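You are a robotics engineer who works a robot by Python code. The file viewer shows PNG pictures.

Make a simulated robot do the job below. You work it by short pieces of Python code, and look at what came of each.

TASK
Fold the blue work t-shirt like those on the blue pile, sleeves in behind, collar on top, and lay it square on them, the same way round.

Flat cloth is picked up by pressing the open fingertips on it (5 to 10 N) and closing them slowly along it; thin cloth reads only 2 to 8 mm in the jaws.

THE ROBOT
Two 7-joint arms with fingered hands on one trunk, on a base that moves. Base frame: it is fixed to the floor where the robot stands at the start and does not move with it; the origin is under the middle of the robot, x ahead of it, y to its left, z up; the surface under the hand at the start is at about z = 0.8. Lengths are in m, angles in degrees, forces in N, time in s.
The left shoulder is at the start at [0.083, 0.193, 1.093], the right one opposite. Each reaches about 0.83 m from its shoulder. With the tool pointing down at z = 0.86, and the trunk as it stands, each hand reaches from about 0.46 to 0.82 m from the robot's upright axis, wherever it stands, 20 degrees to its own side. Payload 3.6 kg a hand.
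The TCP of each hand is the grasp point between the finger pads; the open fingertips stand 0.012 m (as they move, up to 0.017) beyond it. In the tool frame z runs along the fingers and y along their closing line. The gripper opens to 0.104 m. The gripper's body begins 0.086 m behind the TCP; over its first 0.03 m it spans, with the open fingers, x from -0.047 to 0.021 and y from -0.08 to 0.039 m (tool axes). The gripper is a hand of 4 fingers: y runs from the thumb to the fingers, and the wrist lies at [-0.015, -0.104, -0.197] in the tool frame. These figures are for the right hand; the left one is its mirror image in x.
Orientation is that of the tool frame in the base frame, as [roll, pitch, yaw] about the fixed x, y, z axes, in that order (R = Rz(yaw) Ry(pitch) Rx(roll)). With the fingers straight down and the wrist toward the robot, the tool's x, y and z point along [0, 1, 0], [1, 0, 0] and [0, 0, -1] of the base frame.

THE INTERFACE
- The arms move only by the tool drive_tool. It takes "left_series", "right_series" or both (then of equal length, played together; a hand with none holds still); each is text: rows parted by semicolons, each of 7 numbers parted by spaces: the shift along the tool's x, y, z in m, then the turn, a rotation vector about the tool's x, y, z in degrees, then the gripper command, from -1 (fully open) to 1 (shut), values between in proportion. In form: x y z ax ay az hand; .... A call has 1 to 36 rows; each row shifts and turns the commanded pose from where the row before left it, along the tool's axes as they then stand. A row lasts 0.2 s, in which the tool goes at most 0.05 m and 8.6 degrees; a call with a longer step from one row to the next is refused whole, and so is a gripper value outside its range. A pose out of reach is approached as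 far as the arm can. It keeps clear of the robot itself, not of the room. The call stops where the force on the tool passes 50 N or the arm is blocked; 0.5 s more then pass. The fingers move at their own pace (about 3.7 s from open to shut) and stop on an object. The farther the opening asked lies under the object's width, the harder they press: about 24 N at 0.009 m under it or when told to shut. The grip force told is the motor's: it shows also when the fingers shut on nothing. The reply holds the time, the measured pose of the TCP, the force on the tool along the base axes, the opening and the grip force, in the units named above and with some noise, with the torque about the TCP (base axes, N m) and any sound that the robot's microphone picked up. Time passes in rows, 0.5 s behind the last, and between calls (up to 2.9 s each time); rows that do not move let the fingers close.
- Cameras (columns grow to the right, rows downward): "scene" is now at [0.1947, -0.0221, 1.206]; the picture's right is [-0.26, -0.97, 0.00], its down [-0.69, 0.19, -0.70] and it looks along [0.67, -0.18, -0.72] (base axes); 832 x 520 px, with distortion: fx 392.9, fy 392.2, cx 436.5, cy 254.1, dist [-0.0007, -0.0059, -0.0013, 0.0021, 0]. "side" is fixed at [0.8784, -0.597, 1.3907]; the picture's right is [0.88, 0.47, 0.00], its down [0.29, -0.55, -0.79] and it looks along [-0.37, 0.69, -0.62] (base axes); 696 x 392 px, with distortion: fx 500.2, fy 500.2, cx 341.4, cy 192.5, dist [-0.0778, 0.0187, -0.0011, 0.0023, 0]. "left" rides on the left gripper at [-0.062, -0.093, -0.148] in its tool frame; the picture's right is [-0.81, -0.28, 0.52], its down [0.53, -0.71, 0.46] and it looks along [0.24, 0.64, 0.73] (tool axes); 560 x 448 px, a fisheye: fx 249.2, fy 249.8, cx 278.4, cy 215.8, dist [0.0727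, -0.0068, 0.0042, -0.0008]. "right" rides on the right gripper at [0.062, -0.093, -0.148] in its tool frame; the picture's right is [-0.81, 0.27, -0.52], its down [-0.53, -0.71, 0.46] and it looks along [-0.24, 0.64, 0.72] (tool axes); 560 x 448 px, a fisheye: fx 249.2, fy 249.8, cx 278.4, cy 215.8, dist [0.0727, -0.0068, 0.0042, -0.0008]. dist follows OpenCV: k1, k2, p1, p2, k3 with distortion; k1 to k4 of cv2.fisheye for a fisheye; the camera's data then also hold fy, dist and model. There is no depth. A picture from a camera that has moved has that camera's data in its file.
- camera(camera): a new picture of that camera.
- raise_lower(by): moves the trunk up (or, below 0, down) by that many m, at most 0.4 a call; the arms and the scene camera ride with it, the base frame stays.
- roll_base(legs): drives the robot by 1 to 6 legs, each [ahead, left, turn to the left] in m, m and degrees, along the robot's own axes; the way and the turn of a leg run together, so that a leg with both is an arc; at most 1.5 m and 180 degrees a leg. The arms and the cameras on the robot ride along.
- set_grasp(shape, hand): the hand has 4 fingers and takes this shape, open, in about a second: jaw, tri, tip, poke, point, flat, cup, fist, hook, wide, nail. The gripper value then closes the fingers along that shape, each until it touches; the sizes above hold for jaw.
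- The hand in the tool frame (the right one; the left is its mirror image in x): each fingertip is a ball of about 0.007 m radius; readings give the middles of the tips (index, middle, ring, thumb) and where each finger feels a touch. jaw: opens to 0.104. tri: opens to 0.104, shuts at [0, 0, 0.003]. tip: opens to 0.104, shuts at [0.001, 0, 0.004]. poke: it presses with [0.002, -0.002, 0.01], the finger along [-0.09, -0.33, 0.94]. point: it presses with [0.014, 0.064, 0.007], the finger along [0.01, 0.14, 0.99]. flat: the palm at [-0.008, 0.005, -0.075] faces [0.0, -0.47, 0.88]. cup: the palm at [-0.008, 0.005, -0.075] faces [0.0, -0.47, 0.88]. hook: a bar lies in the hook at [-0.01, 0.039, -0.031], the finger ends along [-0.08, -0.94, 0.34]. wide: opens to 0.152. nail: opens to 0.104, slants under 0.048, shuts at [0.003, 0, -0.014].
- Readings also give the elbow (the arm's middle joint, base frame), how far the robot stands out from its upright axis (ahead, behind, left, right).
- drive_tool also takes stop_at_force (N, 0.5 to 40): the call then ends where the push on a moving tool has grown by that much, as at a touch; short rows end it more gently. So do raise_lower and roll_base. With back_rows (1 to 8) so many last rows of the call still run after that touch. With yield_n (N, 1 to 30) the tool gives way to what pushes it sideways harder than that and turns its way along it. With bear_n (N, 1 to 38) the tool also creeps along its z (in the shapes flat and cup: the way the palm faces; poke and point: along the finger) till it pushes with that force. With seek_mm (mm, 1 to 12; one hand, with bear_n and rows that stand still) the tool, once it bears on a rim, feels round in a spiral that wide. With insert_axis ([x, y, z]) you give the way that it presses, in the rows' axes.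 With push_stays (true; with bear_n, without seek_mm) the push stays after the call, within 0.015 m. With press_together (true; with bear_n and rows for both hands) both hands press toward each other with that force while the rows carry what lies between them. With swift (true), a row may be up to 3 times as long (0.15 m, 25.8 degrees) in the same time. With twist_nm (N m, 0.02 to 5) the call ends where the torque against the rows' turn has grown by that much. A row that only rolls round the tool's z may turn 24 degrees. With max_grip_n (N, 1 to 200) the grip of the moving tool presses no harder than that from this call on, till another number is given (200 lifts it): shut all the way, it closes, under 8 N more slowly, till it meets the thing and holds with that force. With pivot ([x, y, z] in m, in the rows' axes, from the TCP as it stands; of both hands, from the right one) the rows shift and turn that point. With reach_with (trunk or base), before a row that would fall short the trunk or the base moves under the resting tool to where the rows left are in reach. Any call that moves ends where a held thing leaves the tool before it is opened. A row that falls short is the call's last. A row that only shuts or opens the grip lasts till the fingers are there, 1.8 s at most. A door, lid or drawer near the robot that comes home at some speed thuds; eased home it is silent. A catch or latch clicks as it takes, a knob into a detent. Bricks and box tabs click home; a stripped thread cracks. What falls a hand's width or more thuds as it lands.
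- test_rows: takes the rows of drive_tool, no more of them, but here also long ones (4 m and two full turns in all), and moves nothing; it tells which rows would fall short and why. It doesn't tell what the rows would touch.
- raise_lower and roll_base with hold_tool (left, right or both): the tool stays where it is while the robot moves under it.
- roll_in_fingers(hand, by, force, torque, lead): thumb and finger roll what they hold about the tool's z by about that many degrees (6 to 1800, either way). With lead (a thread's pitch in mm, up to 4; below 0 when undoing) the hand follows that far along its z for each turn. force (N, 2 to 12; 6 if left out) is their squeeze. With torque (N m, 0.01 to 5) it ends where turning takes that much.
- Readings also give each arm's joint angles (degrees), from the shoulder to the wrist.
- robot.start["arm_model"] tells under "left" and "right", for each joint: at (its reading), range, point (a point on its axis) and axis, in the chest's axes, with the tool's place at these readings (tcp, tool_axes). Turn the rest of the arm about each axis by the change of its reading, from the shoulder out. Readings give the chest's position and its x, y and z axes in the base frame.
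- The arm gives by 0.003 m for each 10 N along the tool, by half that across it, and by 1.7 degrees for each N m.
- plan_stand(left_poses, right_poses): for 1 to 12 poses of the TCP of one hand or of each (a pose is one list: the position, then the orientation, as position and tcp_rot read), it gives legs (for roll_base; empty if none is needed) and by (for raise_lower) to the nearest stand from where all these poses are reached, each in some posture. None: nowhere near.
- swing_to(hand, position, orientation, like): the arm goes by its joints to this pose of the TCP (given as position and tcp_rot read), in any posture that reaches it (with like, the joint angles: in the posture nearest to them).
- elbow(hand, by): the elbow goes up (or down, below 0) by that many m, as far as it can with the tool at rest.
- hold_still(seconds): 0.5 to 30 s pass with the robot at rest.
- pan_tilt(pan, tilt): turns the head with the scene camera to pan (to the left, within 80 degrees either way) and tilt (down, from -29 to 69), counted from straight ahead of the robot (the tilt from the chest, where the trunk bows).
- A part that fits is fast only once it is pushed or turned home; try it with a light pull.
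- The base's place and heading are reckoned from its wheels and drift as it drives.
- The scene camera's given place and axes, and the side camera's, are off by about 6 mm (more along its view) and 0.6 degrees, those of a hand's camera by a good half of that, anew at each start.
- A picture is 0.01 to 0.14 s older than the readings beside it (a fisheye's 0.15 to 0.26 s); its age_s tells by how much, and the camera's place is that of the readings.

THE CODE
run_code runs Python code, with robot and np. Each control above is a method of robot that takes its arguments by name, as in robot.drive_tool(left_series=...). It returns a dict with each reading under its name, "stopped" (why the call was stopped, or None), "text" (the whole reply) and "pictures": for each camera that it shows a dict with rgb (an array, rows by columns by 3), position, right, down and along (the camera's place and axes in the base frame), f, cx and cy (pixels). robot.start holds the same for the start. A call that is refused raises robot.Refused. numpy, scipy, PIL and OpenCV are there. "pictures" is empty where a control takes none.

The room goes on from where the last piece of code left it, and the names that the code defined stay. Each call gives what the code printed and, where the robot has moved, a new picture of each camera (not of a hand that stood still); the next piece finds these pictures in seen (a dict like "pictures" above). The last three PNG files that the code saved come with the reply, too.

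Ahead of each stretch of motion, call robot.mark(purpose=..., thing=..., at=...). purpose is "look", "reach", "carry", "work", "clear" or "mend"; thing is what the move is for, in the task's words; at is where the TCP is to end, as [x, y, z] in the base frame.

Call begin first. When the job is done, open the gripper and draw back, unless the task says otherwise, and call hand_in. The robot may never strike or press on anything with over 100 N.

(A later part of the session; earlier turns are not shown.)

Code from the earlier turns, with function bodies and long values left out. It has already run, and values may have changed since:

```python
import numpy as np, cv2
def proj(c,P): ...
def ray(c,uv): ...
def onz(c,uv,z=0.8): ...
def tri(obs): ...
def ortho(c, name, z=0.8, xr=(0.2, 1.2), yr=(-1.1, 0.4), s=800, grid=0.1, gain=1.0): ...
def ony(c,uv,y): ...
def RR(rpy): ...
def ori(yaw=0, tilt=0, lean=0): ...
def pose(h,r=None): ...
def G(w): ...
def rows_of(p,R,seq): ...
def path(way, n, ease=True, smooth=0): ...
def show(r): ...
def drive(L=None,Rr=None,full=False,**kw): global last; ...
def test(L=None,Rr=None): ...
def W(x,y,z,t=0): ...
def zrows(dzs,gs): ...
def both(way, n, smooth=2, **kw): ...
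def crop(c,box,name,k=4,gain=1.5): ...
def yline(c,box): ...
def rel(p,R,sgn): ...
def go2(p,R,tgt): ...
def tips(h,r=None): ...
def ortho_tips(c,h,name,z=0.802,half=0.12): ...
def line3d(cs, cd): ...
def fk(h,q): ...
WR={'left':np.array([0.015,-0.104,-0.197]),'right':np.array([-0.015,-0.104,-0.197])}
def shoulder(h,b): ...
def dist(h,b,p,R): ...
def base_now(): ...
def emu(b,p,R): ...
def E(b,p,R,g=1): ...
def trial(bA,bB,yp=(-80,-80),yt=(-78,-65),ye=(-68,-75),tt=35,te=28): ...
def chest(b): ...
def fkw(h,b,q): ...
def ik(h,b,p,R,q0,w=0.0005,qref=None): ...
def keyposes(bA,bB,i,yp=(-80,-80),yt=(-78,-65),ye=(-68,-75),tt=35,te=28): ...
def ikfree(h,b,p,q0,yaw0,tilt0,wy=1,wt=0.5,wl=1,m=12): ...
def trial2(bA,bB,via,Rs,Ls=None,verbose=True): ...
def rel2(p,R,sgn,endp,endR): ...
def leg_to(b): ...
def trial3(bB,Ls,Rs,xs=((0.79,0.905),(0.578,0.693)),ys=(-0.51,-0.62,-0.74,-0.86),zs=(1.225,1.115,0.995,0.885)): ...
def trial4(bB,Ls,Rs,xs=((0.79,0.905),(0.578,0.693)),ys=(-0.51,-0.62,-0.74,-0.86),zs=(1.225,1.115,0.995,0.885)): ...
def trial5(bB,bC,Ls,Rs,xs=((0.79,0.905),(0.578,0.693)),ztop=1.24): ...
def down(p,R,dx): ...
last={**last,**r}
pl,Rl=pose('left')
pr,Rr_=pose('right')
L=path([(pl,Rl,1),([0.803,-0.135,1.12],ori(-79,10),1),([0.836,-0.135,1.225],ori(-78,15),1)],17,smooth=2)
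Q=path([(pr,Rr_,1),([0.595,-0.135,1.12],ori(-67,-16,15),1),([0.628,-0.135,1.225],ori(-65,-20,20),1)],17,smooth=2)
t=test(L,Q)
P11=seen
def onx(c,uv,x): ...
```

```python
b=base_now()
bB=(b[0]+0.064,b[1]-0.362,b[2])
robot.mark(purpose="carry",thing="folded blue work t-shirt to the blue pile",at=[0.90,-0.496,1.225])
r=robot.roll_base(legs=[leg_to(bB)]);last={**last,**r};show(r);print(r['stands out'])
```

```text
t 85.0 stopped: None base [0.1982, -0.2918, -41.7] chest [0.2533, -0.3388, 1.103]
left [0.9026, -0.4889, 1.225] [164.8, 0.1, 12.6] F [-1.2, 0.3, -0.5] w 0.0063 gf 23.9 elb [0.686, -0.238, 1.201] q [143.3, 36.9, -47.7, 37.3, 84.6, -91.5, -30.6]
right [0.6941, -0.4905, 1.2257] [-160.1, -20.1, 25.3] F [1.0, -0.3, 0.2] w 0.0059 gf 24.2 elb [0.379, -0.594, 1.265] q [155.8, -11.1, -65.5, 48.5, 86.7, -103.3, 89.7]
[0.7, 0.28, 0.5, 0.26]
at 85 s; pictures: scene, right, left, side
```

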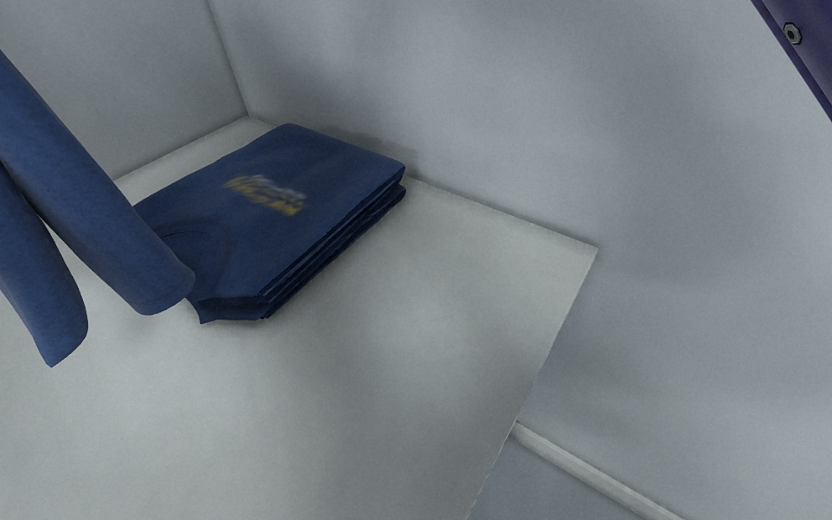

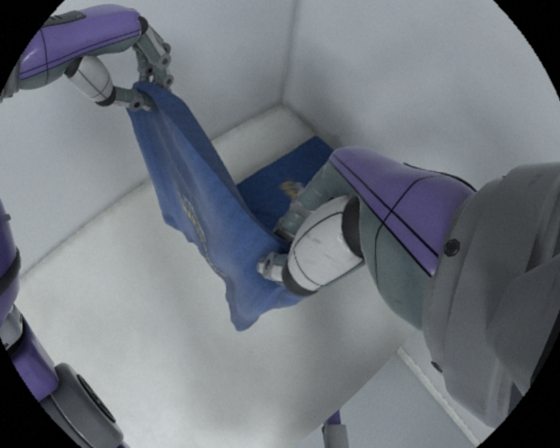

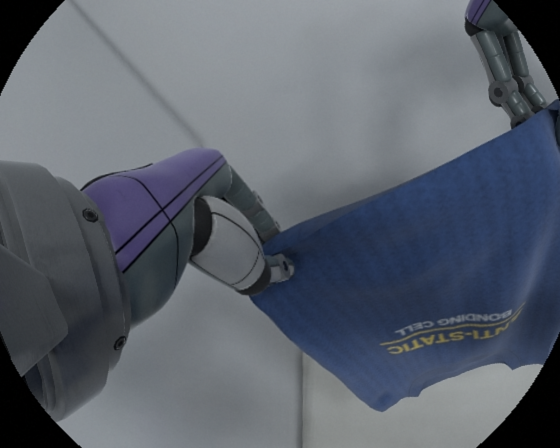

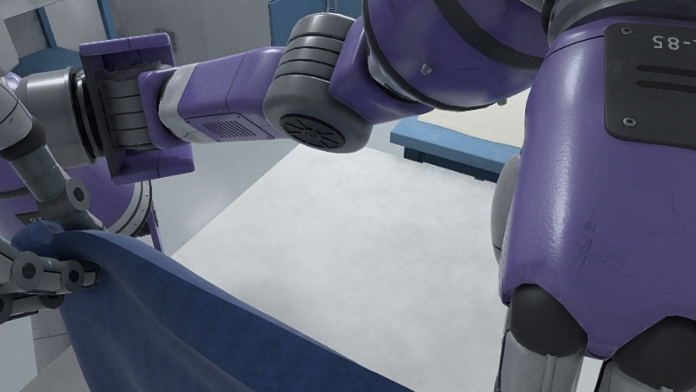

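```python
P12=seen
c2=robot.camera(camera='scene')['pictures']['scene']
ortho(c2,'o1.png',z=0.853,xr=(0.55,1.05),yr=(-1.0,-0.45),s=1800,grid=0.05,gain=2)
crop(c2,(0,100,440,380),'a.png',3,2.2)
print('table corners',onz(c2,[(599,248),(247,116),(420,180)],0.80),'baseboard',onz(c2,[(512,433),(645,518)],0.0),onz(c2,[(518,423),(680,518)],0.08))
for nm,a,b in [('near fold',(475,79),(405,166)),('far fold',(381,56),(288,123)),('near sh',(395,143),(258,295)),('bottom sh',(397,165),(264,319)),('bottom collar',(353,167),(201,323)),('table corner',(618,131),(599,248))]:
    print(nm,tri([(P11['scene'],a),(c2,b)]), onz(c2,[b],0.853 if 'bottom' not in nm else 0.805)[0])
print('half lift: hem',onz(last_half['scene'],[(356,283),(228,205)],0.812) if 'last_half' in globals() else onz(P11['scene'],[(356,283),(228,205)],0.812))
print('hanging',onx(c2,[(52,367),(87,325),(145,315),(194,277)],0.665))
```

```text
table corners [[ 0.358 -0.911  0.8  ]
 [ 1.13  -0.899  0.8  ]
 [ 0.674 -0.909  0.8  ]] baseboard [[ 0.383 -0.924  0.   ]
 [ 0.001 -0.916  0.   ]] [[ 0.377 -0.926  0.08 ]
 [-0.048 -0.931  0.08 ]]
near fold (array([ 0.671, -0.863,  0.856]), [np.float64(0.7), np.float64(1.0)]) [ 0.672 -0.866  0.853]
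far fold (array([ 0.925, -0.853,  0.861]), [np.float64(0.1), np.float64(0.1)]) [ 0.939 -0.862  0.853]
near sh (array([ 0.664, -0.565,  0.847]), [np.float64(1.1), np.float64(1.7)]) [ 0.657 -0.563  0.853]
bottom sh (array([ 0.659, -0.557,  0.81 ]), [np.float64(0.1), np.float64(0.2)]) [ 0.664 -0.558  0.805]
bottom collar (array([ 0.724, -0.512,  0.807]), [np.float64(0.7), np.float64(1.1)]) [ 0.724 -0.512  0.805]
table corner (array([ 0.358, -0.903,  0.807]), [np.float64(0.4), np.float64(0.5)]) [ 0.355 -0.85   0.853]
half lift: hem [[ 0.536 -0.304  0.812]
 [ 0.816 -0.316  0.812]]
hanging [[ 0.665 -0.401  0.928]
 [ 0.665 -0.436  0.943]
 [ 0.665 -0.47   0.917]
 [ 0.665 -0.52   0.92 ]]
at 87 s; pictures: o1.png, a.png
```

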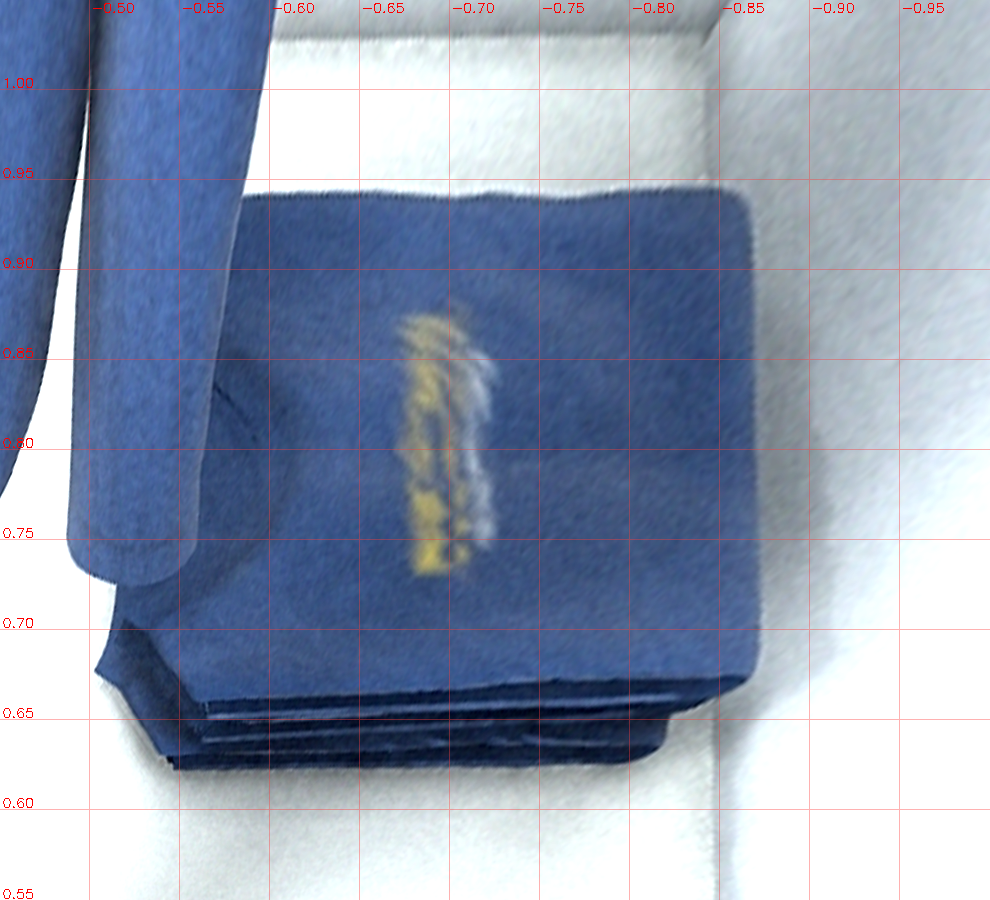

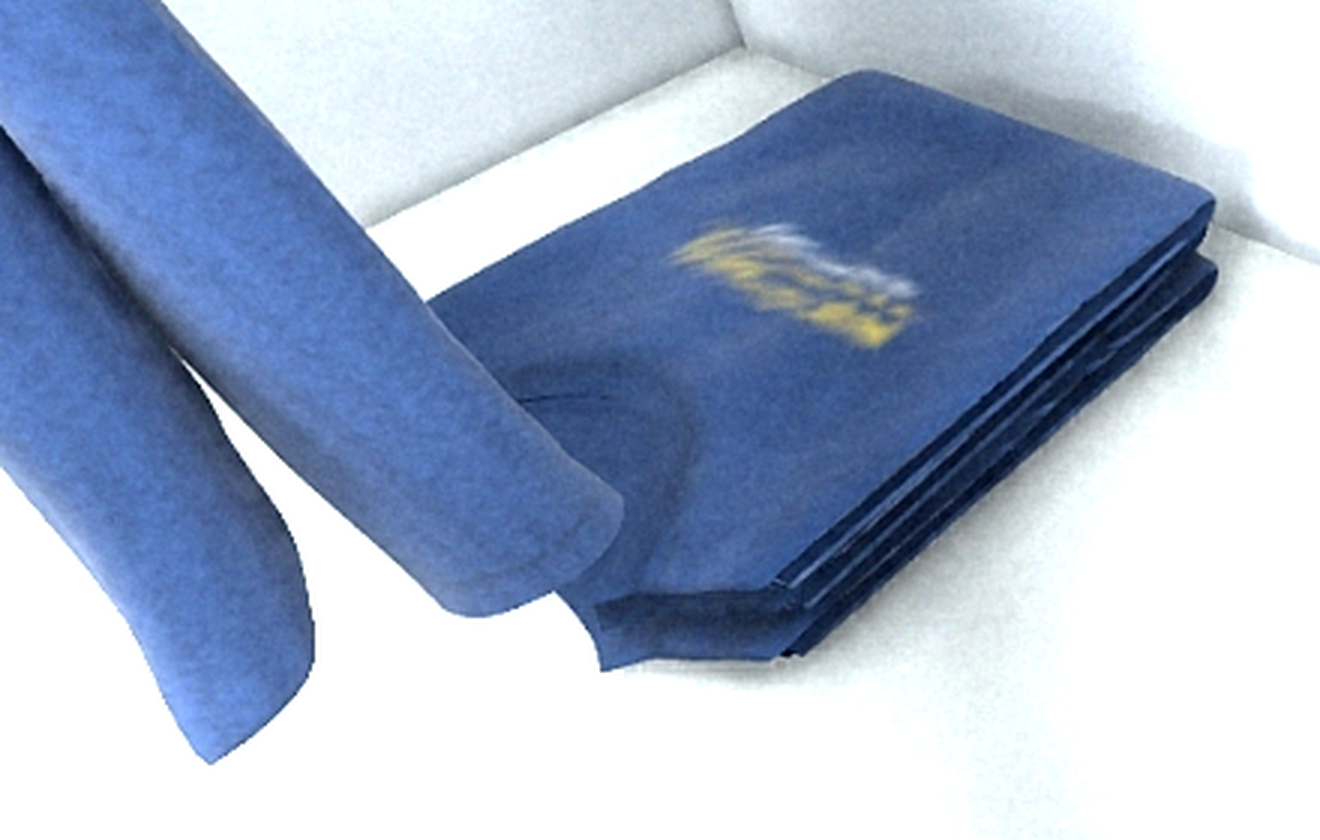

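```python
robot.mark(purpose="carry",thing="lay the folded t-shirt square on the blue pile",at=[0.907,-0.663,1.075])
pl,Rl=pose('left');pr,Rr_=pose('right')
yz=[(-0.502,1.18),(-0.535,1.155),(-0.595,1.125),(-0.665,1.075)]
fr=[0.12,0.3,0.6,1.0]
def mix(a,b,f): return tuple(np.array(a)+(np.array(b)-np.array(a))*f)
L=path([(pl,Rl,1)]+[([0.9035+0.003*f,y+0.002,z],ori(*mix((-78,15,0),(-75,18,3),f)),1) for (y,z),f in zip(yz,fr)],18,smooth=1)
Q=path([(pr,Rr_,1)]+[([0.695+0.003*f,y-0.001,z],ori(*mix((-65,-20,20),(-68,-8,10),f)),1) for (y,z),f in zip(yz,fr)],18,smooth=1)
t=test(L,Q)
if 'every row is in reach' in t['text']: r=drive(L,Q)
```

```text
every row is in reach
left fingertips at the last pose, as now bent (base frame): [[0.907, -0.676, 1.075], [0.919, -0.671, 1.075], [0.934, -0.662, 1.078], [0.905, -0.657, 1.072]]
right fingertips at the last pose, as now bent (base frame): [[0.706, -0.675, 1.07], [0.692, -0.677, 1.069], [0.674, -0.681, 1.069], [0.697, -0.658, 1.074]]
t 91.3 stopped: None base [0.1982, -0.2921, -41.6] chest [0.2533, -0.3388, 1.1027]
left [0.9065, -0.6624, 1.0749] [162.0, -3.0, 14.8] F [-1.1, 0.9, -0.2] w 0.0063 gf 24.5 elb [0.687, -0.316, 1.115] q [123.9, 25.2, -49.0, 42.1, 77.2, -65.2, -25.5]
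right [0.6981, -0.6659, 1.0751] [-172.0, -10.0, 22.0] F [1.0, -0.5, 0.2] w 0.0059 gf 24.0 elb [0.351, -0.689, 1.212] q [145.6, 6.1, -89.2, 66.6, 80.8, -90.9, 88.4]
at 91 s; pictures: scene, right, left, side
```

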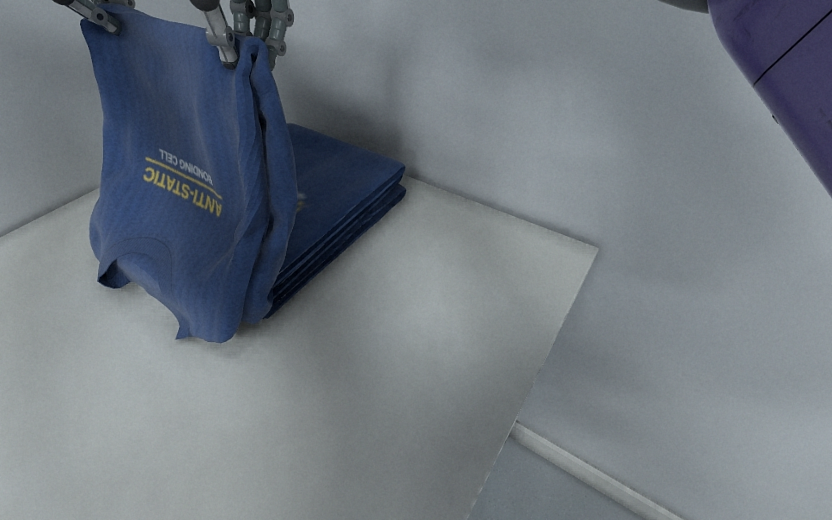

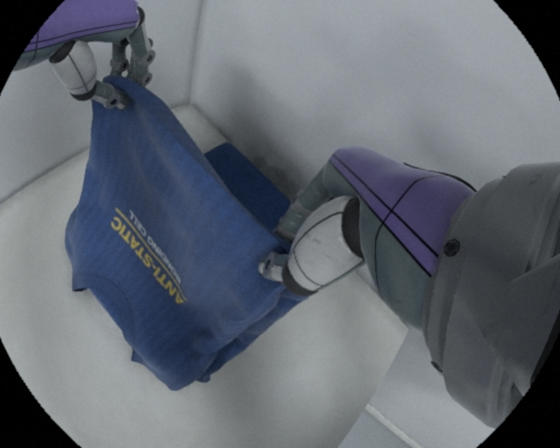

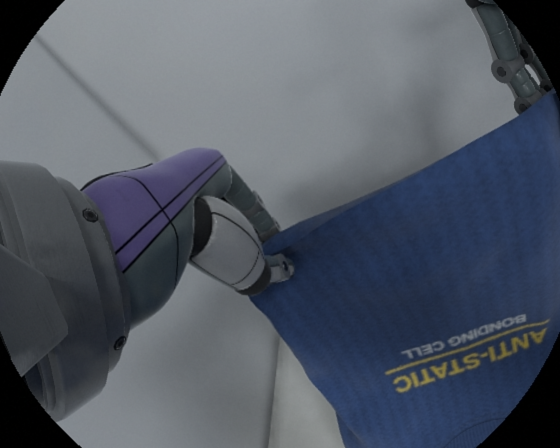

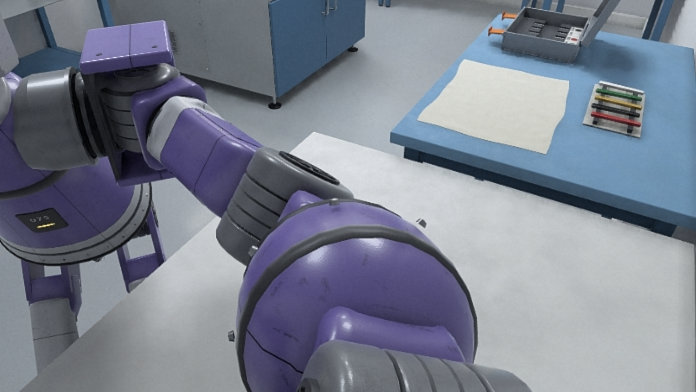

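```python
P13=seen
crop(P13['scene'],(60,0,420,370),'a.png',3,2.2)
crop(P13['right'],(50,160,320,410),'b.png',4,2.0)
for nm,a,b in [('collar near tip',(176,339),(131,360)),('collar far tip',(98,280),(73,290)),('near shoulder',(224,342),(175,390)),('hem near corner',(252,323),(209,381)),('line near',(222,200),(186,302)),('line far',(145,158),(116,208))]:
    print(nm,tri([(P13['scene'],a),(P13['right'],b)]))
```

```text
collar near tip (array([ 0.734, -0.484,  0.798]), [np.float64(1.4), np.float64(0.8)])
collar far tip (array([ 0.877, -0.478,  0.821]), [np.float64(2.3), np.float64(1.4)])
near shoulder (array([ 0.657, -0.509,  0.827]), [np.float64(2.8), np.float64(1.7)])
hem near corner (array([ 0.637, -0.548,  0.841]), [np.float64(11.9), np.float64(8.1)])
line near (array([ 0.735, -0.608,  0.927]), [np.float64(1.5), np.float64(1.2)])
line far (array([ 0.892, -0.608,  0.928]), [np.float64(2.6), np.float64(2.1)])
at 91 s; pictures: a.png, b.png
```

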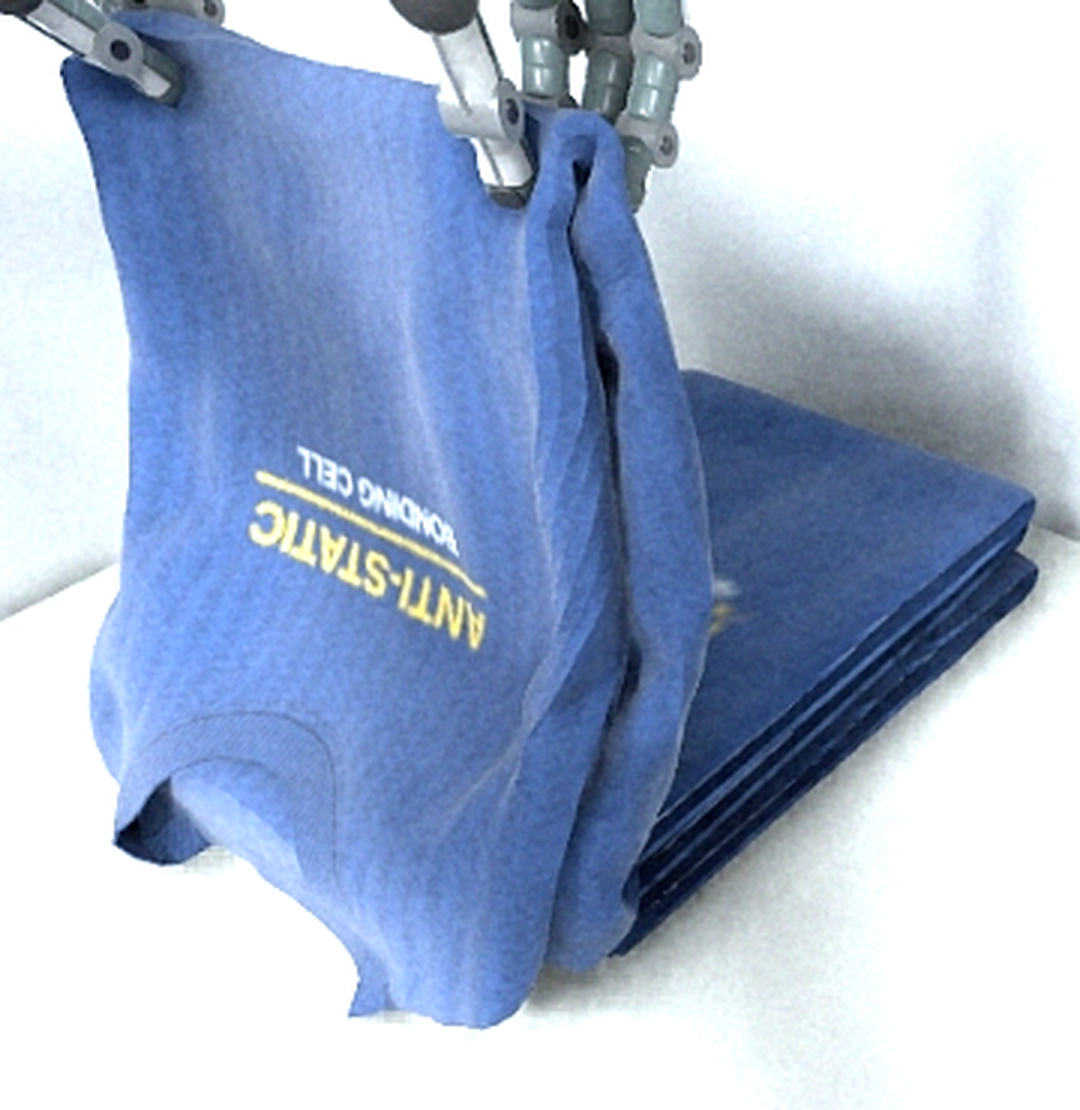

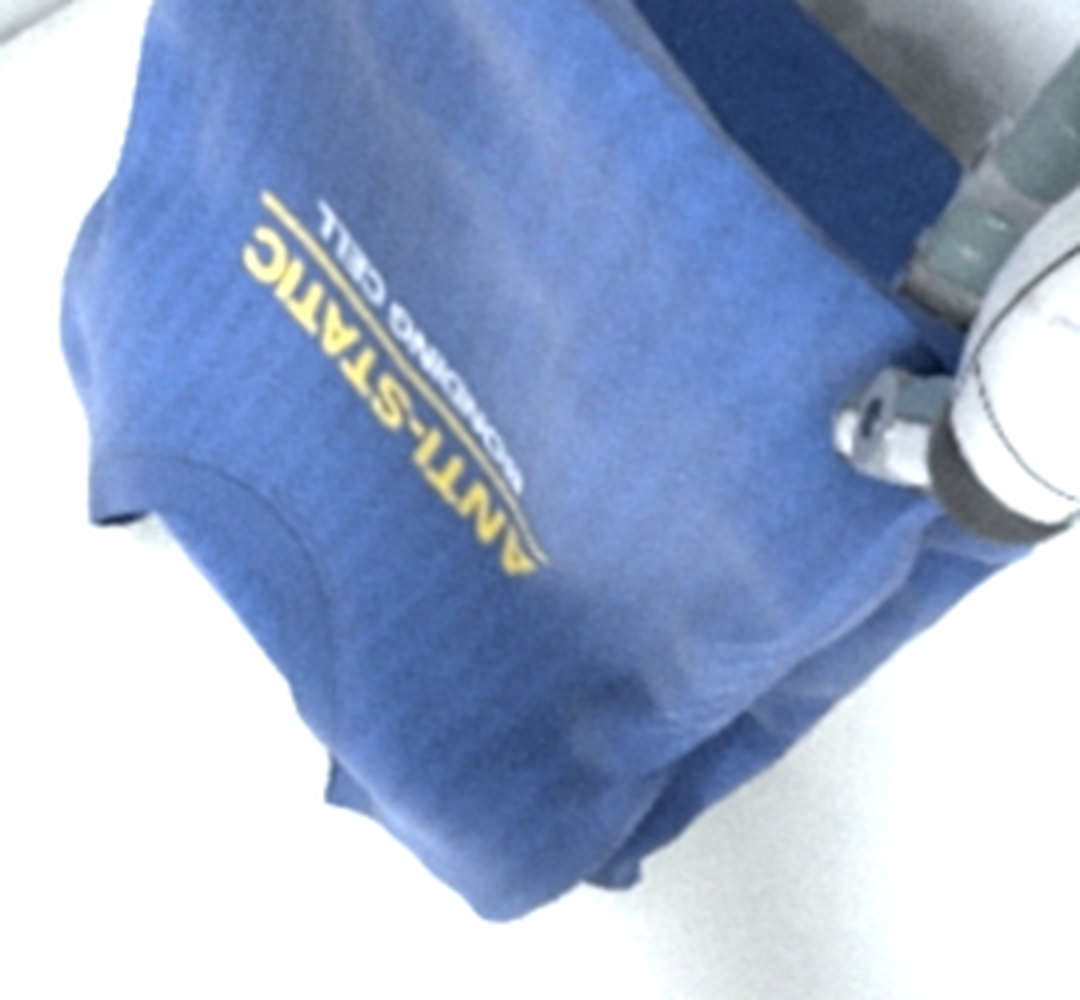

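```python
def endplan(b,oL=(-75,12,6),oR=(-76,6,0)):
    yz=[(-0.74,1.02),(-0.805,0.96),(-0.84,0.92),(-0.85,0.895)];fr=[0.3,0.65,0.9,1]
    pl,Rl=pose('left');pr,Rr_=pose('right')
    Lw=[(pl,Rl)]+[(np.array([0.907+0.001*f,y+0.002,z]),ori(*mix((-75,18,3),oL,f))) for (y,z),f in zip(yz,fr)]
    Rw=[(pr,Rr_)]+[(np.array([0.698+0.002*f,y-0.002,z]),ori(*mix((-68,-8,10),oR,f))) for (y,z),f in zip(yz,fr)]
    return Lw,Rw
for bC in((0.255,-0.385,-46),(0.25,-0.38,-48),(0.255,-0.37,-48),(0.245,-0.385,-46)):
    Lw,Rw=endplan(bC)
    t=robot.test_rows(left_series=rows_of(*pose('left'),[E(bC,p,R) for p,R in Lw]),right_series=rows_of(*pose('right'),[E(bC,p,R) for p,R in Rw]))
    print(bC,[l[:150] for l in t['text'].split('\n') if 'fingertips' not in l])
    sh=shoulder('right',bC)
    for p,R in (Rw[0],Rw[2],Rw[-1]):
        w=p+R.apply(WR['right']);d=np.linalg.norm(w-sh);a=(0.313**2-0.289**2+d*d)/(2*d);rad=np.sqrt(0.313**2-a*a);u=(w-sh)/d
        print('   worst elbow y %.3f'%((sh+u*a)[1]-rad*np.sqrt(1-u[1]**2)),end='')
    print('  left dist %.3f'%dist('left',bC,*Lw[-1]))
```

```text
(0.255, -0.385, -46) ['every row is in reach']
   worst elbow y -0.778   worst elbow y -0.822   worst elbow y -0.821  left dist 0.573
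(0.25, -0.38, -48) ['every row is in reach']
   worst elbow y -0.766   worst elbow y -0.808   worst elbow y -0.807  left dist 0.574
(0.255, -0.37, -48) ['every row is in reach']
   worst elbow y -0.764   worst elbow y -0.804   worst elbow y -0.802  left dist 0.577
(0.245, -0.385, -46) ['every row is in reach']
   worst elbow y -0.772   worst elbow y -0.815   worst elbow y -0.814  left dist 0.580
at 95 s; pictures: scene, side
```

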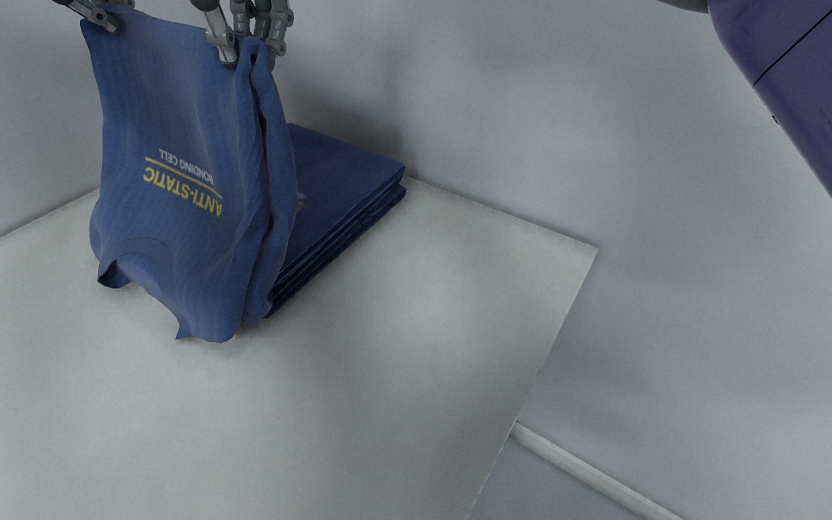

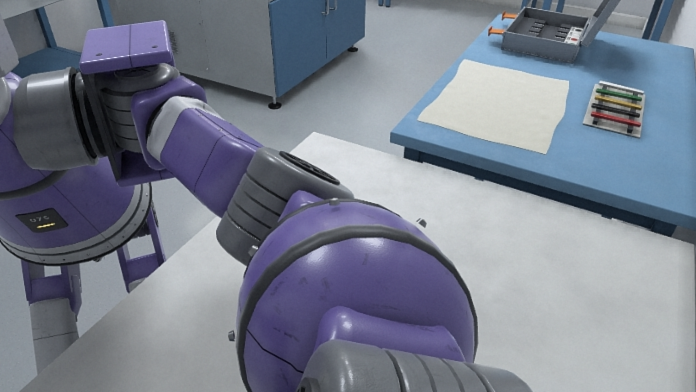

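```python
bC=(0.25,-0.378,-48)
robot.mark(purpose="carry",thing="lay the folded t-shirt square on the blue pile",at=[0.908,-0.848,0.895])
r=robot.roll_base(legs=[leg_to(bC)],hold_tool='both');last={**last,**r};print(r['text'])
```

```text
time_s: 97.7
left_position: [0.9062, -0.6591, 1.0749]
left_tcp_rot: [161.8, -3.2, 15.1]
left_ft_force: [-1.1, 0.3, -0.2]
left_moment: [0.03, -0.02, -0.03]
left_grip_width: 0.0063
left_grasp_force: 24.3
left_shape: jaw
left_fingertips: [[-0.0029, 0.0131, 0.0042], [0.0102, 0.011, 0.0038], [0.0269, 0.0073, 0.0017], [0.0005, -0.0054, 0.0013]]
left_joint angles: [110.8, 56.9, -44.4, 86.0, 80.6, -69.1, -5.4]
left_elbow: [0.7649, -0.284, 1.072]
right_position: [0.6983, -0.6629, 1.0749]
right_tcp_rot: [-172.0, -10.1, 22.2]
right_ft_force: [1.0, -0.2, 0.0]
right_moment: [0.04, 0.05, 0.02]
right_grip_width: 0.0059
right_grasp_force: 23.9
right_shape: jaw
right_fingertips: [[0.0035, 0.0118, 0.0035], [-0.0113, 0.0097, 0.0039], [-0.0282, 0.0046, 0.0002], [0.0016, -0.0067, 0.001]]
right_joint angles: [148.6, -0.2, -85.5, 81.3, 84.1, -94.8, 103.1]
right_elbow: [0.377, -0.758, 1.228]
trunk travel left (down, up): [-0.323, 0.213]
robot x, y, heading: [0.255, -0.3797, -48.0]
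stands out: [0.69, 0.28, 0.52, 0.26]
chest position: [0.299, -0.4282, 1.1028]
chest axes: [[0.5607, -0.6226, -0.5458], [0.7431, 0.6692, 0.0], [0.3653, -0.4056, 0.8379]]
head pan, tilt: [-15.2, 45.8]
at 98 s; pictures: scene, side
```

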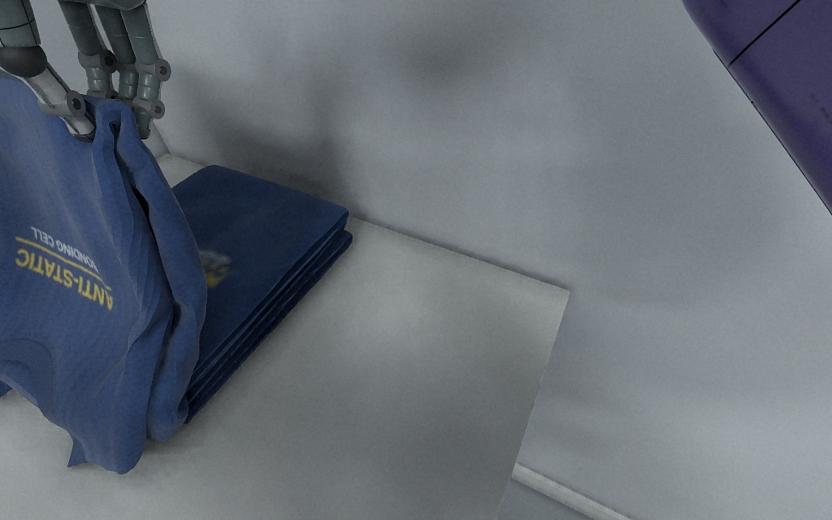

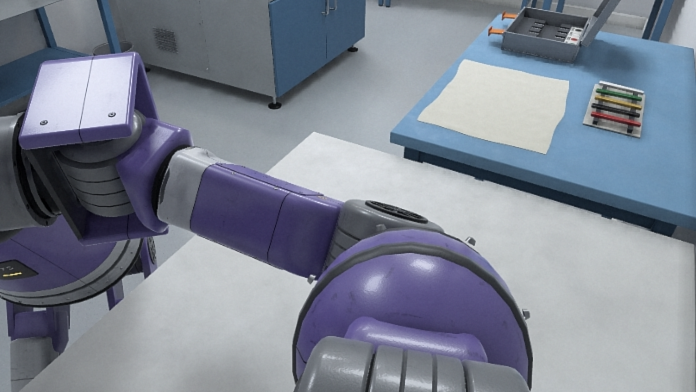

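```python
P14=seen;c3=P14['scene']
ortho(c3,'o1.png',z=0.855,xr=(0.55,1.05),yr=(-1.0,-0.45),s=1800,grid=0.05,gain=2)
print('table',onz(c3,[(570,291),(360,220),(167,153)],0.80))
print('pile',onz(c3,[(348,210),(214,165),(280,186)],0.856),onz(c3,[(352,240),(188,421)],0.806))
print('wall',onz(c3,[(517,463),(630,518)],0.08),onz(c3,[(512,478),(598,518)],0.0))
for nm,a,b in [('near fold',(405,166),(348,210)),('far fold',(288,123),(214,165)),('table corner',(599,248),(570,291)),('hem corner',(252,323),(163,442))]:
    print(nm,tri([(P13['scene'],a),(c3,b)]))
```

```text
table [[ 0.36  -0.909  0.8  ]
 [ 0.688 -0.903  0.8  ]
 [ 1.135 -0.898  0.8  ]]
pile [[ 0.671 -0.863  0.856]
 [ 0.929 -0.859  0.856]
 [ 0.795 -0.863  0.856]] [[ 0.668 -0.855  0.806]
 [ 0.662 -0.563  0.806]]
wall [[ 0.327 -0.925  0.08 ]
 [ 0.044 -0.93   0.08 ]] [[ 0.324 -0.91   0.   ]
 [ 0.095 -0.921  0.   ]]
near fold (array([ 0.672, -0.865,  0.854]), [np.float64(0.6), np.float64(0.6)])
far fold (array([ 0.939, -0.863,  0.851]), [np.float64(0.7), np.float64(0.9)])
table corner (array([ 0.359, -0.908,  0.802]), [np.float64(0.6), np.float64(0.7)])
hem corner (array([ 0.642, -0.537,  0.839]), [np.float64(0.4), np.float64(0.5)])
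at 98 s; pictures: o1.png
```

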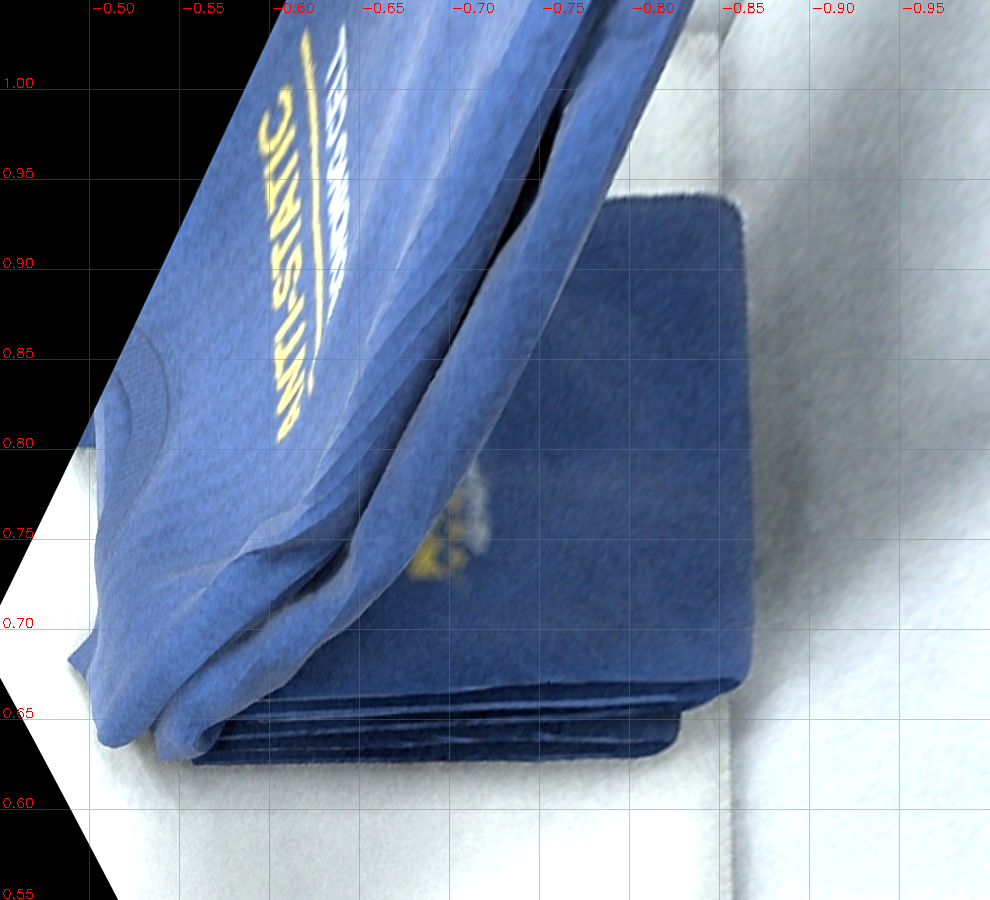

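```python
robot.mark(purpose="carry",thing="lay the folded t-shirt square on the blue pile",at=[0.909,-0.843,0.892])
pl,Rl=pose('left');pr,Rr_=pose('right')
yz=[(-0.735,1.02),(-0.787,0.962),(-0.824,0.921),(-0.845,0.892)];fr=[0.3,0.65,0.9,1]
L=path([(pl,Rl,1)]+[(np.array([0.907+0.002*f,y+0.002,z]),ori(*mix((-75,18,3),(-77,10,5),f)),1) for (y,z),f in zip(yz,fr)],22,smooth=1)
Q=path([(pr,Rr_,1)]+[(np.array([0.699+0.003*f,y-0.002,z]),ori(*mix((-68,-8,10),(-76,3,0),f)),1) for (y,z),f in zip(yz,fr)],22,smooth=1)
t=test(L,Q)
if 'every row is in reach' in t['text']: r=drive(L,Q)
```

```text
every row is in reach
left fingertips at the last pose, as now bent (base frame): [[0.909, -0.857, 0.89], [0.922, -0.853, 0.891], [0.937, -0.844, 0.894], [0.908, -0.838, 0.889]]
right fingertips at the last pose, as now bent (base frame): [[0.708, -0.858, 0.888], [0.694, -0.86, 0.889], [0.676, -0.859, 0.892], [0.702, -0.84, 0.89]]
t 103.0 stopped: None base [0.2551, -0.3798, -48.0] chest [0.2992, -0.4285, 1.1034]
left [0.9088, -0.8434, 0.8924] [170.1, -5.0, 12.9] F [-0.1, 1.3, 0.9] w 0.0063 gf 24.1 elb [0.718, -0.471, 1.037] q [109.1, 21.1, -53.6, 41.3, 67.8, -53.4, -20.7]
right [0.7025, -0.8477, 0.8921] [176.8, -0.2, 14.2] F [0.9, -0.5, 0.4] w 0.0057 gf 24.0 elb [0.38, -0.796, 1.134] q [132.2, 4.0, -106.1, 71.8, 63.2, -83.0, 99.9]
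at 103 s; pictures: scene, right, left, side
```

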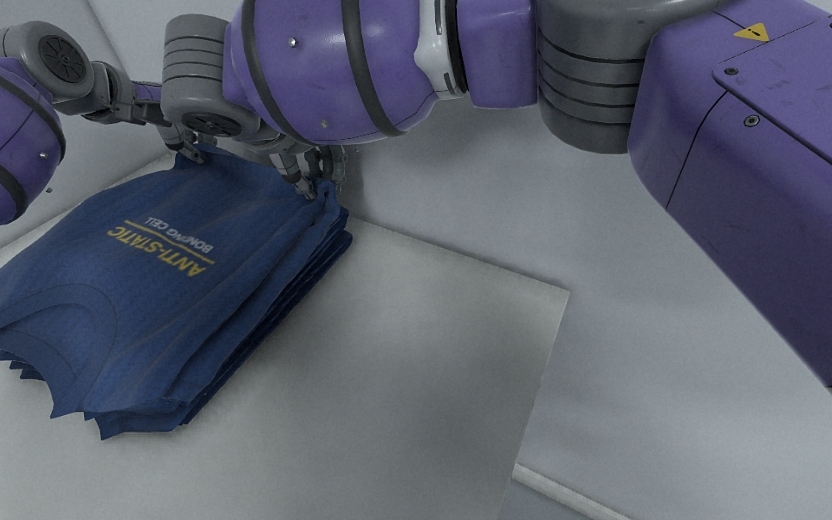

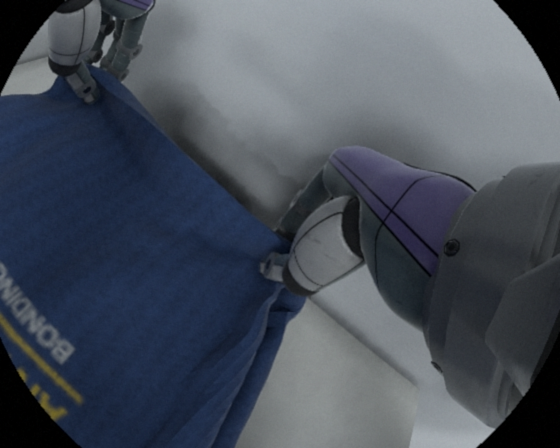

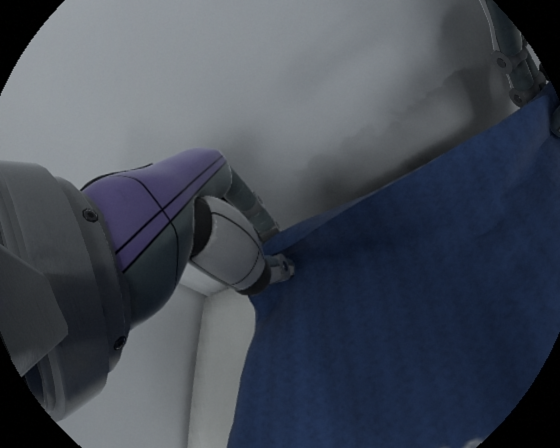

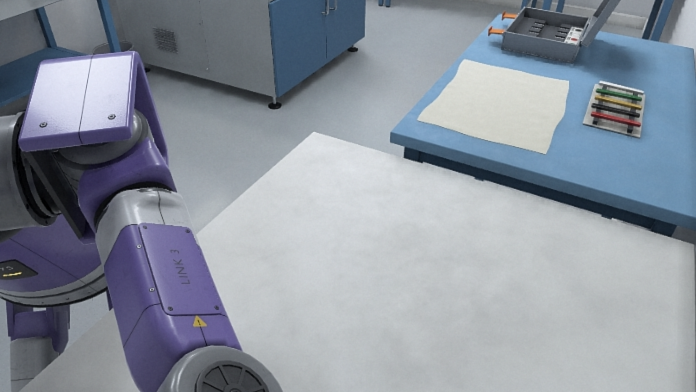

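```python
P15=seen
crop(P15['scene'],(0,120,380,460),'a.png',3,2.4)
ortho(P15['scene'],'o1.png',z=0.875,xr=(0.58,1.03),yr=(-0.95,-0.45),s=1800,grid=0.05,gain=2.2)
ortho(P15['left'],'o2.png',z=0.875,xr=(0.58,1.03),yr=(-0.95,-0.45),s=1800,grid=0.05,gain=2.2)
print(tri([(P15['scene'],(214,262)),(P15['right'],(82,403))]))
print(onz(P15['scene'],[(51,417)],0.865),onz(P15['scene'],[(85,419)],0.845),onz(P15['scene'],[(101,440)],0.805))
```

```text
(array([ 0.74 , -0.7  ,  0.872]), [np.float64(1.1), np.float64(2.2)])
[[ 0.729 -0.506  0.865]] [[ 0.72  -0.517  0.845]] [[ 0.724 -0.51   0.805]]
at 103 s; pictures: a.png, o1.png, o2.png
```

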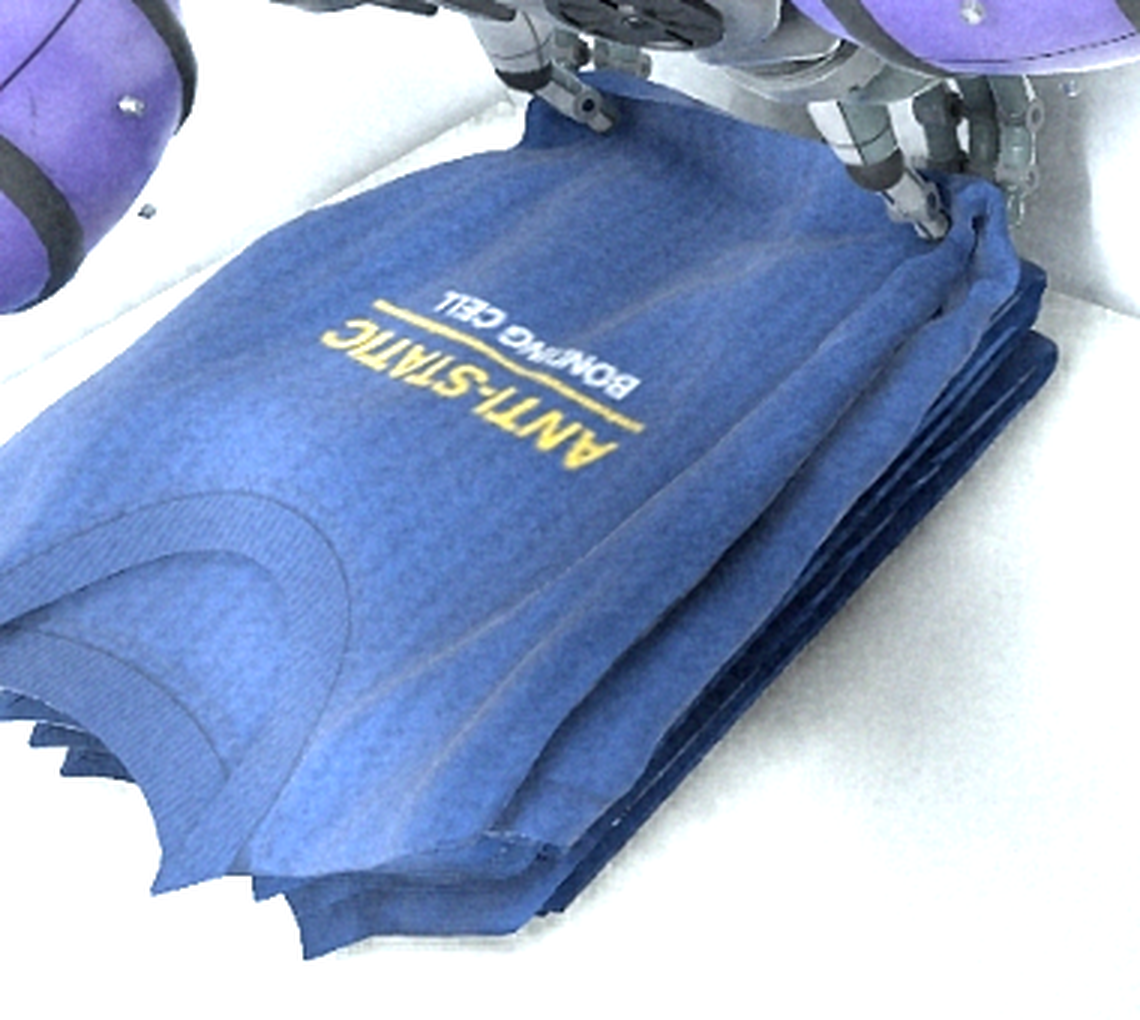

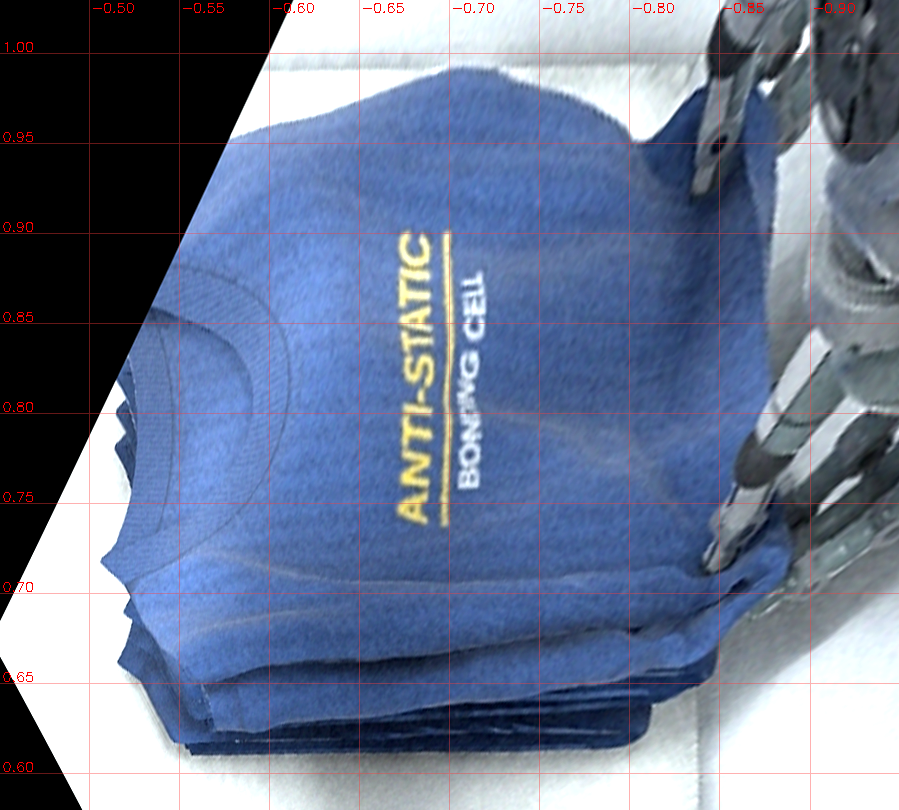

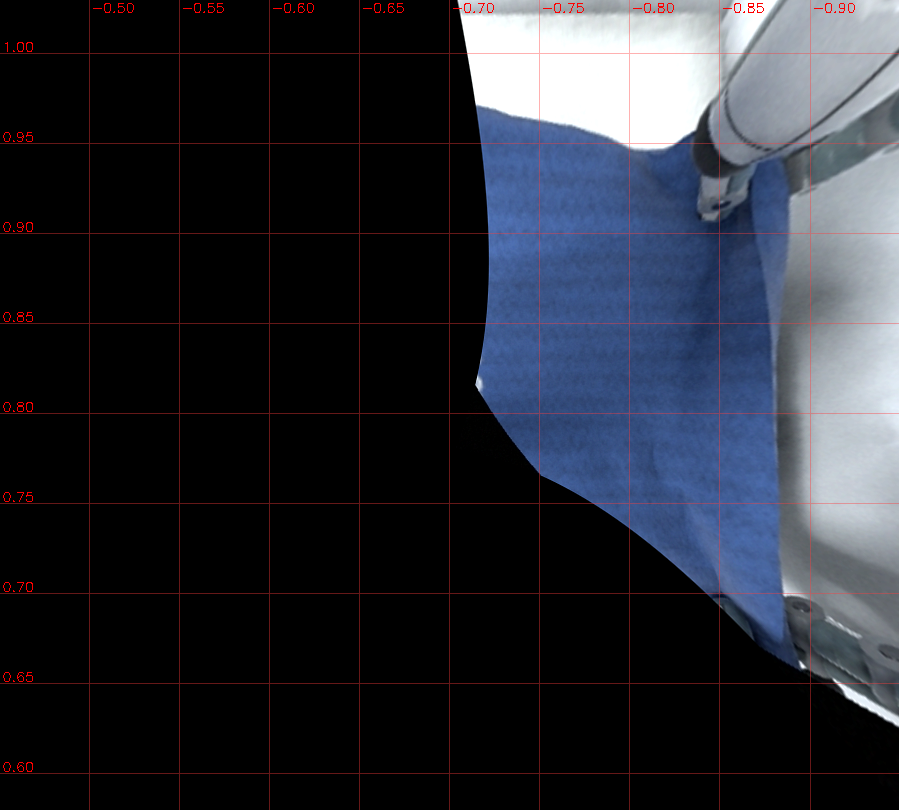

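```python
robot.mark(purpose="clear",thing="let go of the folded t-shirt on the blue pile",at=[0.88,-0.66,1.08])
pl,Rl=pose('left');pr,Rr_=pose('right')
gb=G(0.036)
def rel3(p,R,dx,endp,endR):
    s=[(p+[dx*min(i+1,2)/2,0.001*(i+1),0.001*(i+1)],R,gb) for i in range(6)]
    q=s[-1][0]
    return s+path([(q,R,gb),(q+[0,0.004,0.055],R,gb),(q+[0,0.06,0.12],R,G(0.06)),(endp,endR,-1)],20,smooth=2)
L=rel3(pl,Rl,-0.002,(0.89,-0.64,1.09),ori(-75,8,0));Q=rel3(pr,Rr_,0.002,(0.69,-0.66,1.08),ori(-68,-8,10))
t=test(L,Q)
if 'every row is in reach' in t['text']: r=drive(L,Q,full=True)
```

```text
every row is in reach
left fingertips at the last pose, as now bent (base frame): [[0.891, -0.654, 1.087], [0.903, -0.649, 1.086], [0.918, -0.64, 1.089], [0.889, -0.635, 1.086]]
right fingertips at the last pose, as now bent (base frame): [[0.699, -0.669, 1.075], [0.685, -0.672, 1.073], [0.668, -0.676, 1.075], [0.691, -0.654, 1.081]]
time_s: 108.7
left_position: [0.8902, -0.6404, 1.0888]
left_tcp_rot: [171.8, -0.1, 15.0]
left_ft_force: [0.0, 0.0, 0.2]
left_moment: [0.02, 0.0, 0.01]
left_grip_width: 0.0986
left_grasp_force: 0.0
left_shape: jaw
left_fingertips: [[-0.0059, 0.0581, 0.0031], [0.0108, 0.0594, 0.0044], [0.0273, 0.0599, 0.0018], [0.0003, -0.0595, 0.0026]]
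left_joint angles: [117.6, 53.4, -45.5, 81.2, 81.8, -83.7, -3.7]
left_elbow: [0.767, -0.304, 1.093]
right_position: [0.691, -0.6606, 1.0806]
right_tcp_rot: [-171.9, -9.6, 21.5]
right_ft_force: [0.4, -0.4, 0.2]
right_moment: [0.06, 0.05, 0.02]
right_grip_width: 0.099
right_grasp_force: 0.1
right_shape: jaw
right_fingertips: [[0.0063, 0.0559, 0.0042], [-0.0111, 0.0588, 0.0038], [-0.0271, 0.0604, 0.0001], [-0.0004, -0.0607, 0.0011]]
right_joint angles: [148.7, 0.1, -84.2, 82.2, 84.4, -96.8, 104.1]
right_elbow: [0.376, -0.759, 1.23]
left joints allow a turn about the tool's z of: [60.0, -140.0]
right joints allow a turn about the tool's z of: [50.0, -160.0]
trunk travel left (down, up): [-0.323, 0.213]
robot x, y, heading: [0.2551, -0.3798, -48.0]
stands out: [0.7, 0.28, 0.5, 0.26]
chest position: [0.2993, -0.4286, 1.1032]
chest axes: [[0.5607, -0.6228, -0.5457], [0.7432, 0.6691, -0.0001], [0.3652, -0.4055, 0.838]]
head pan, tilt: [-15.1, 45.8]
at 109 s; pictures: scene, right, left, side
```

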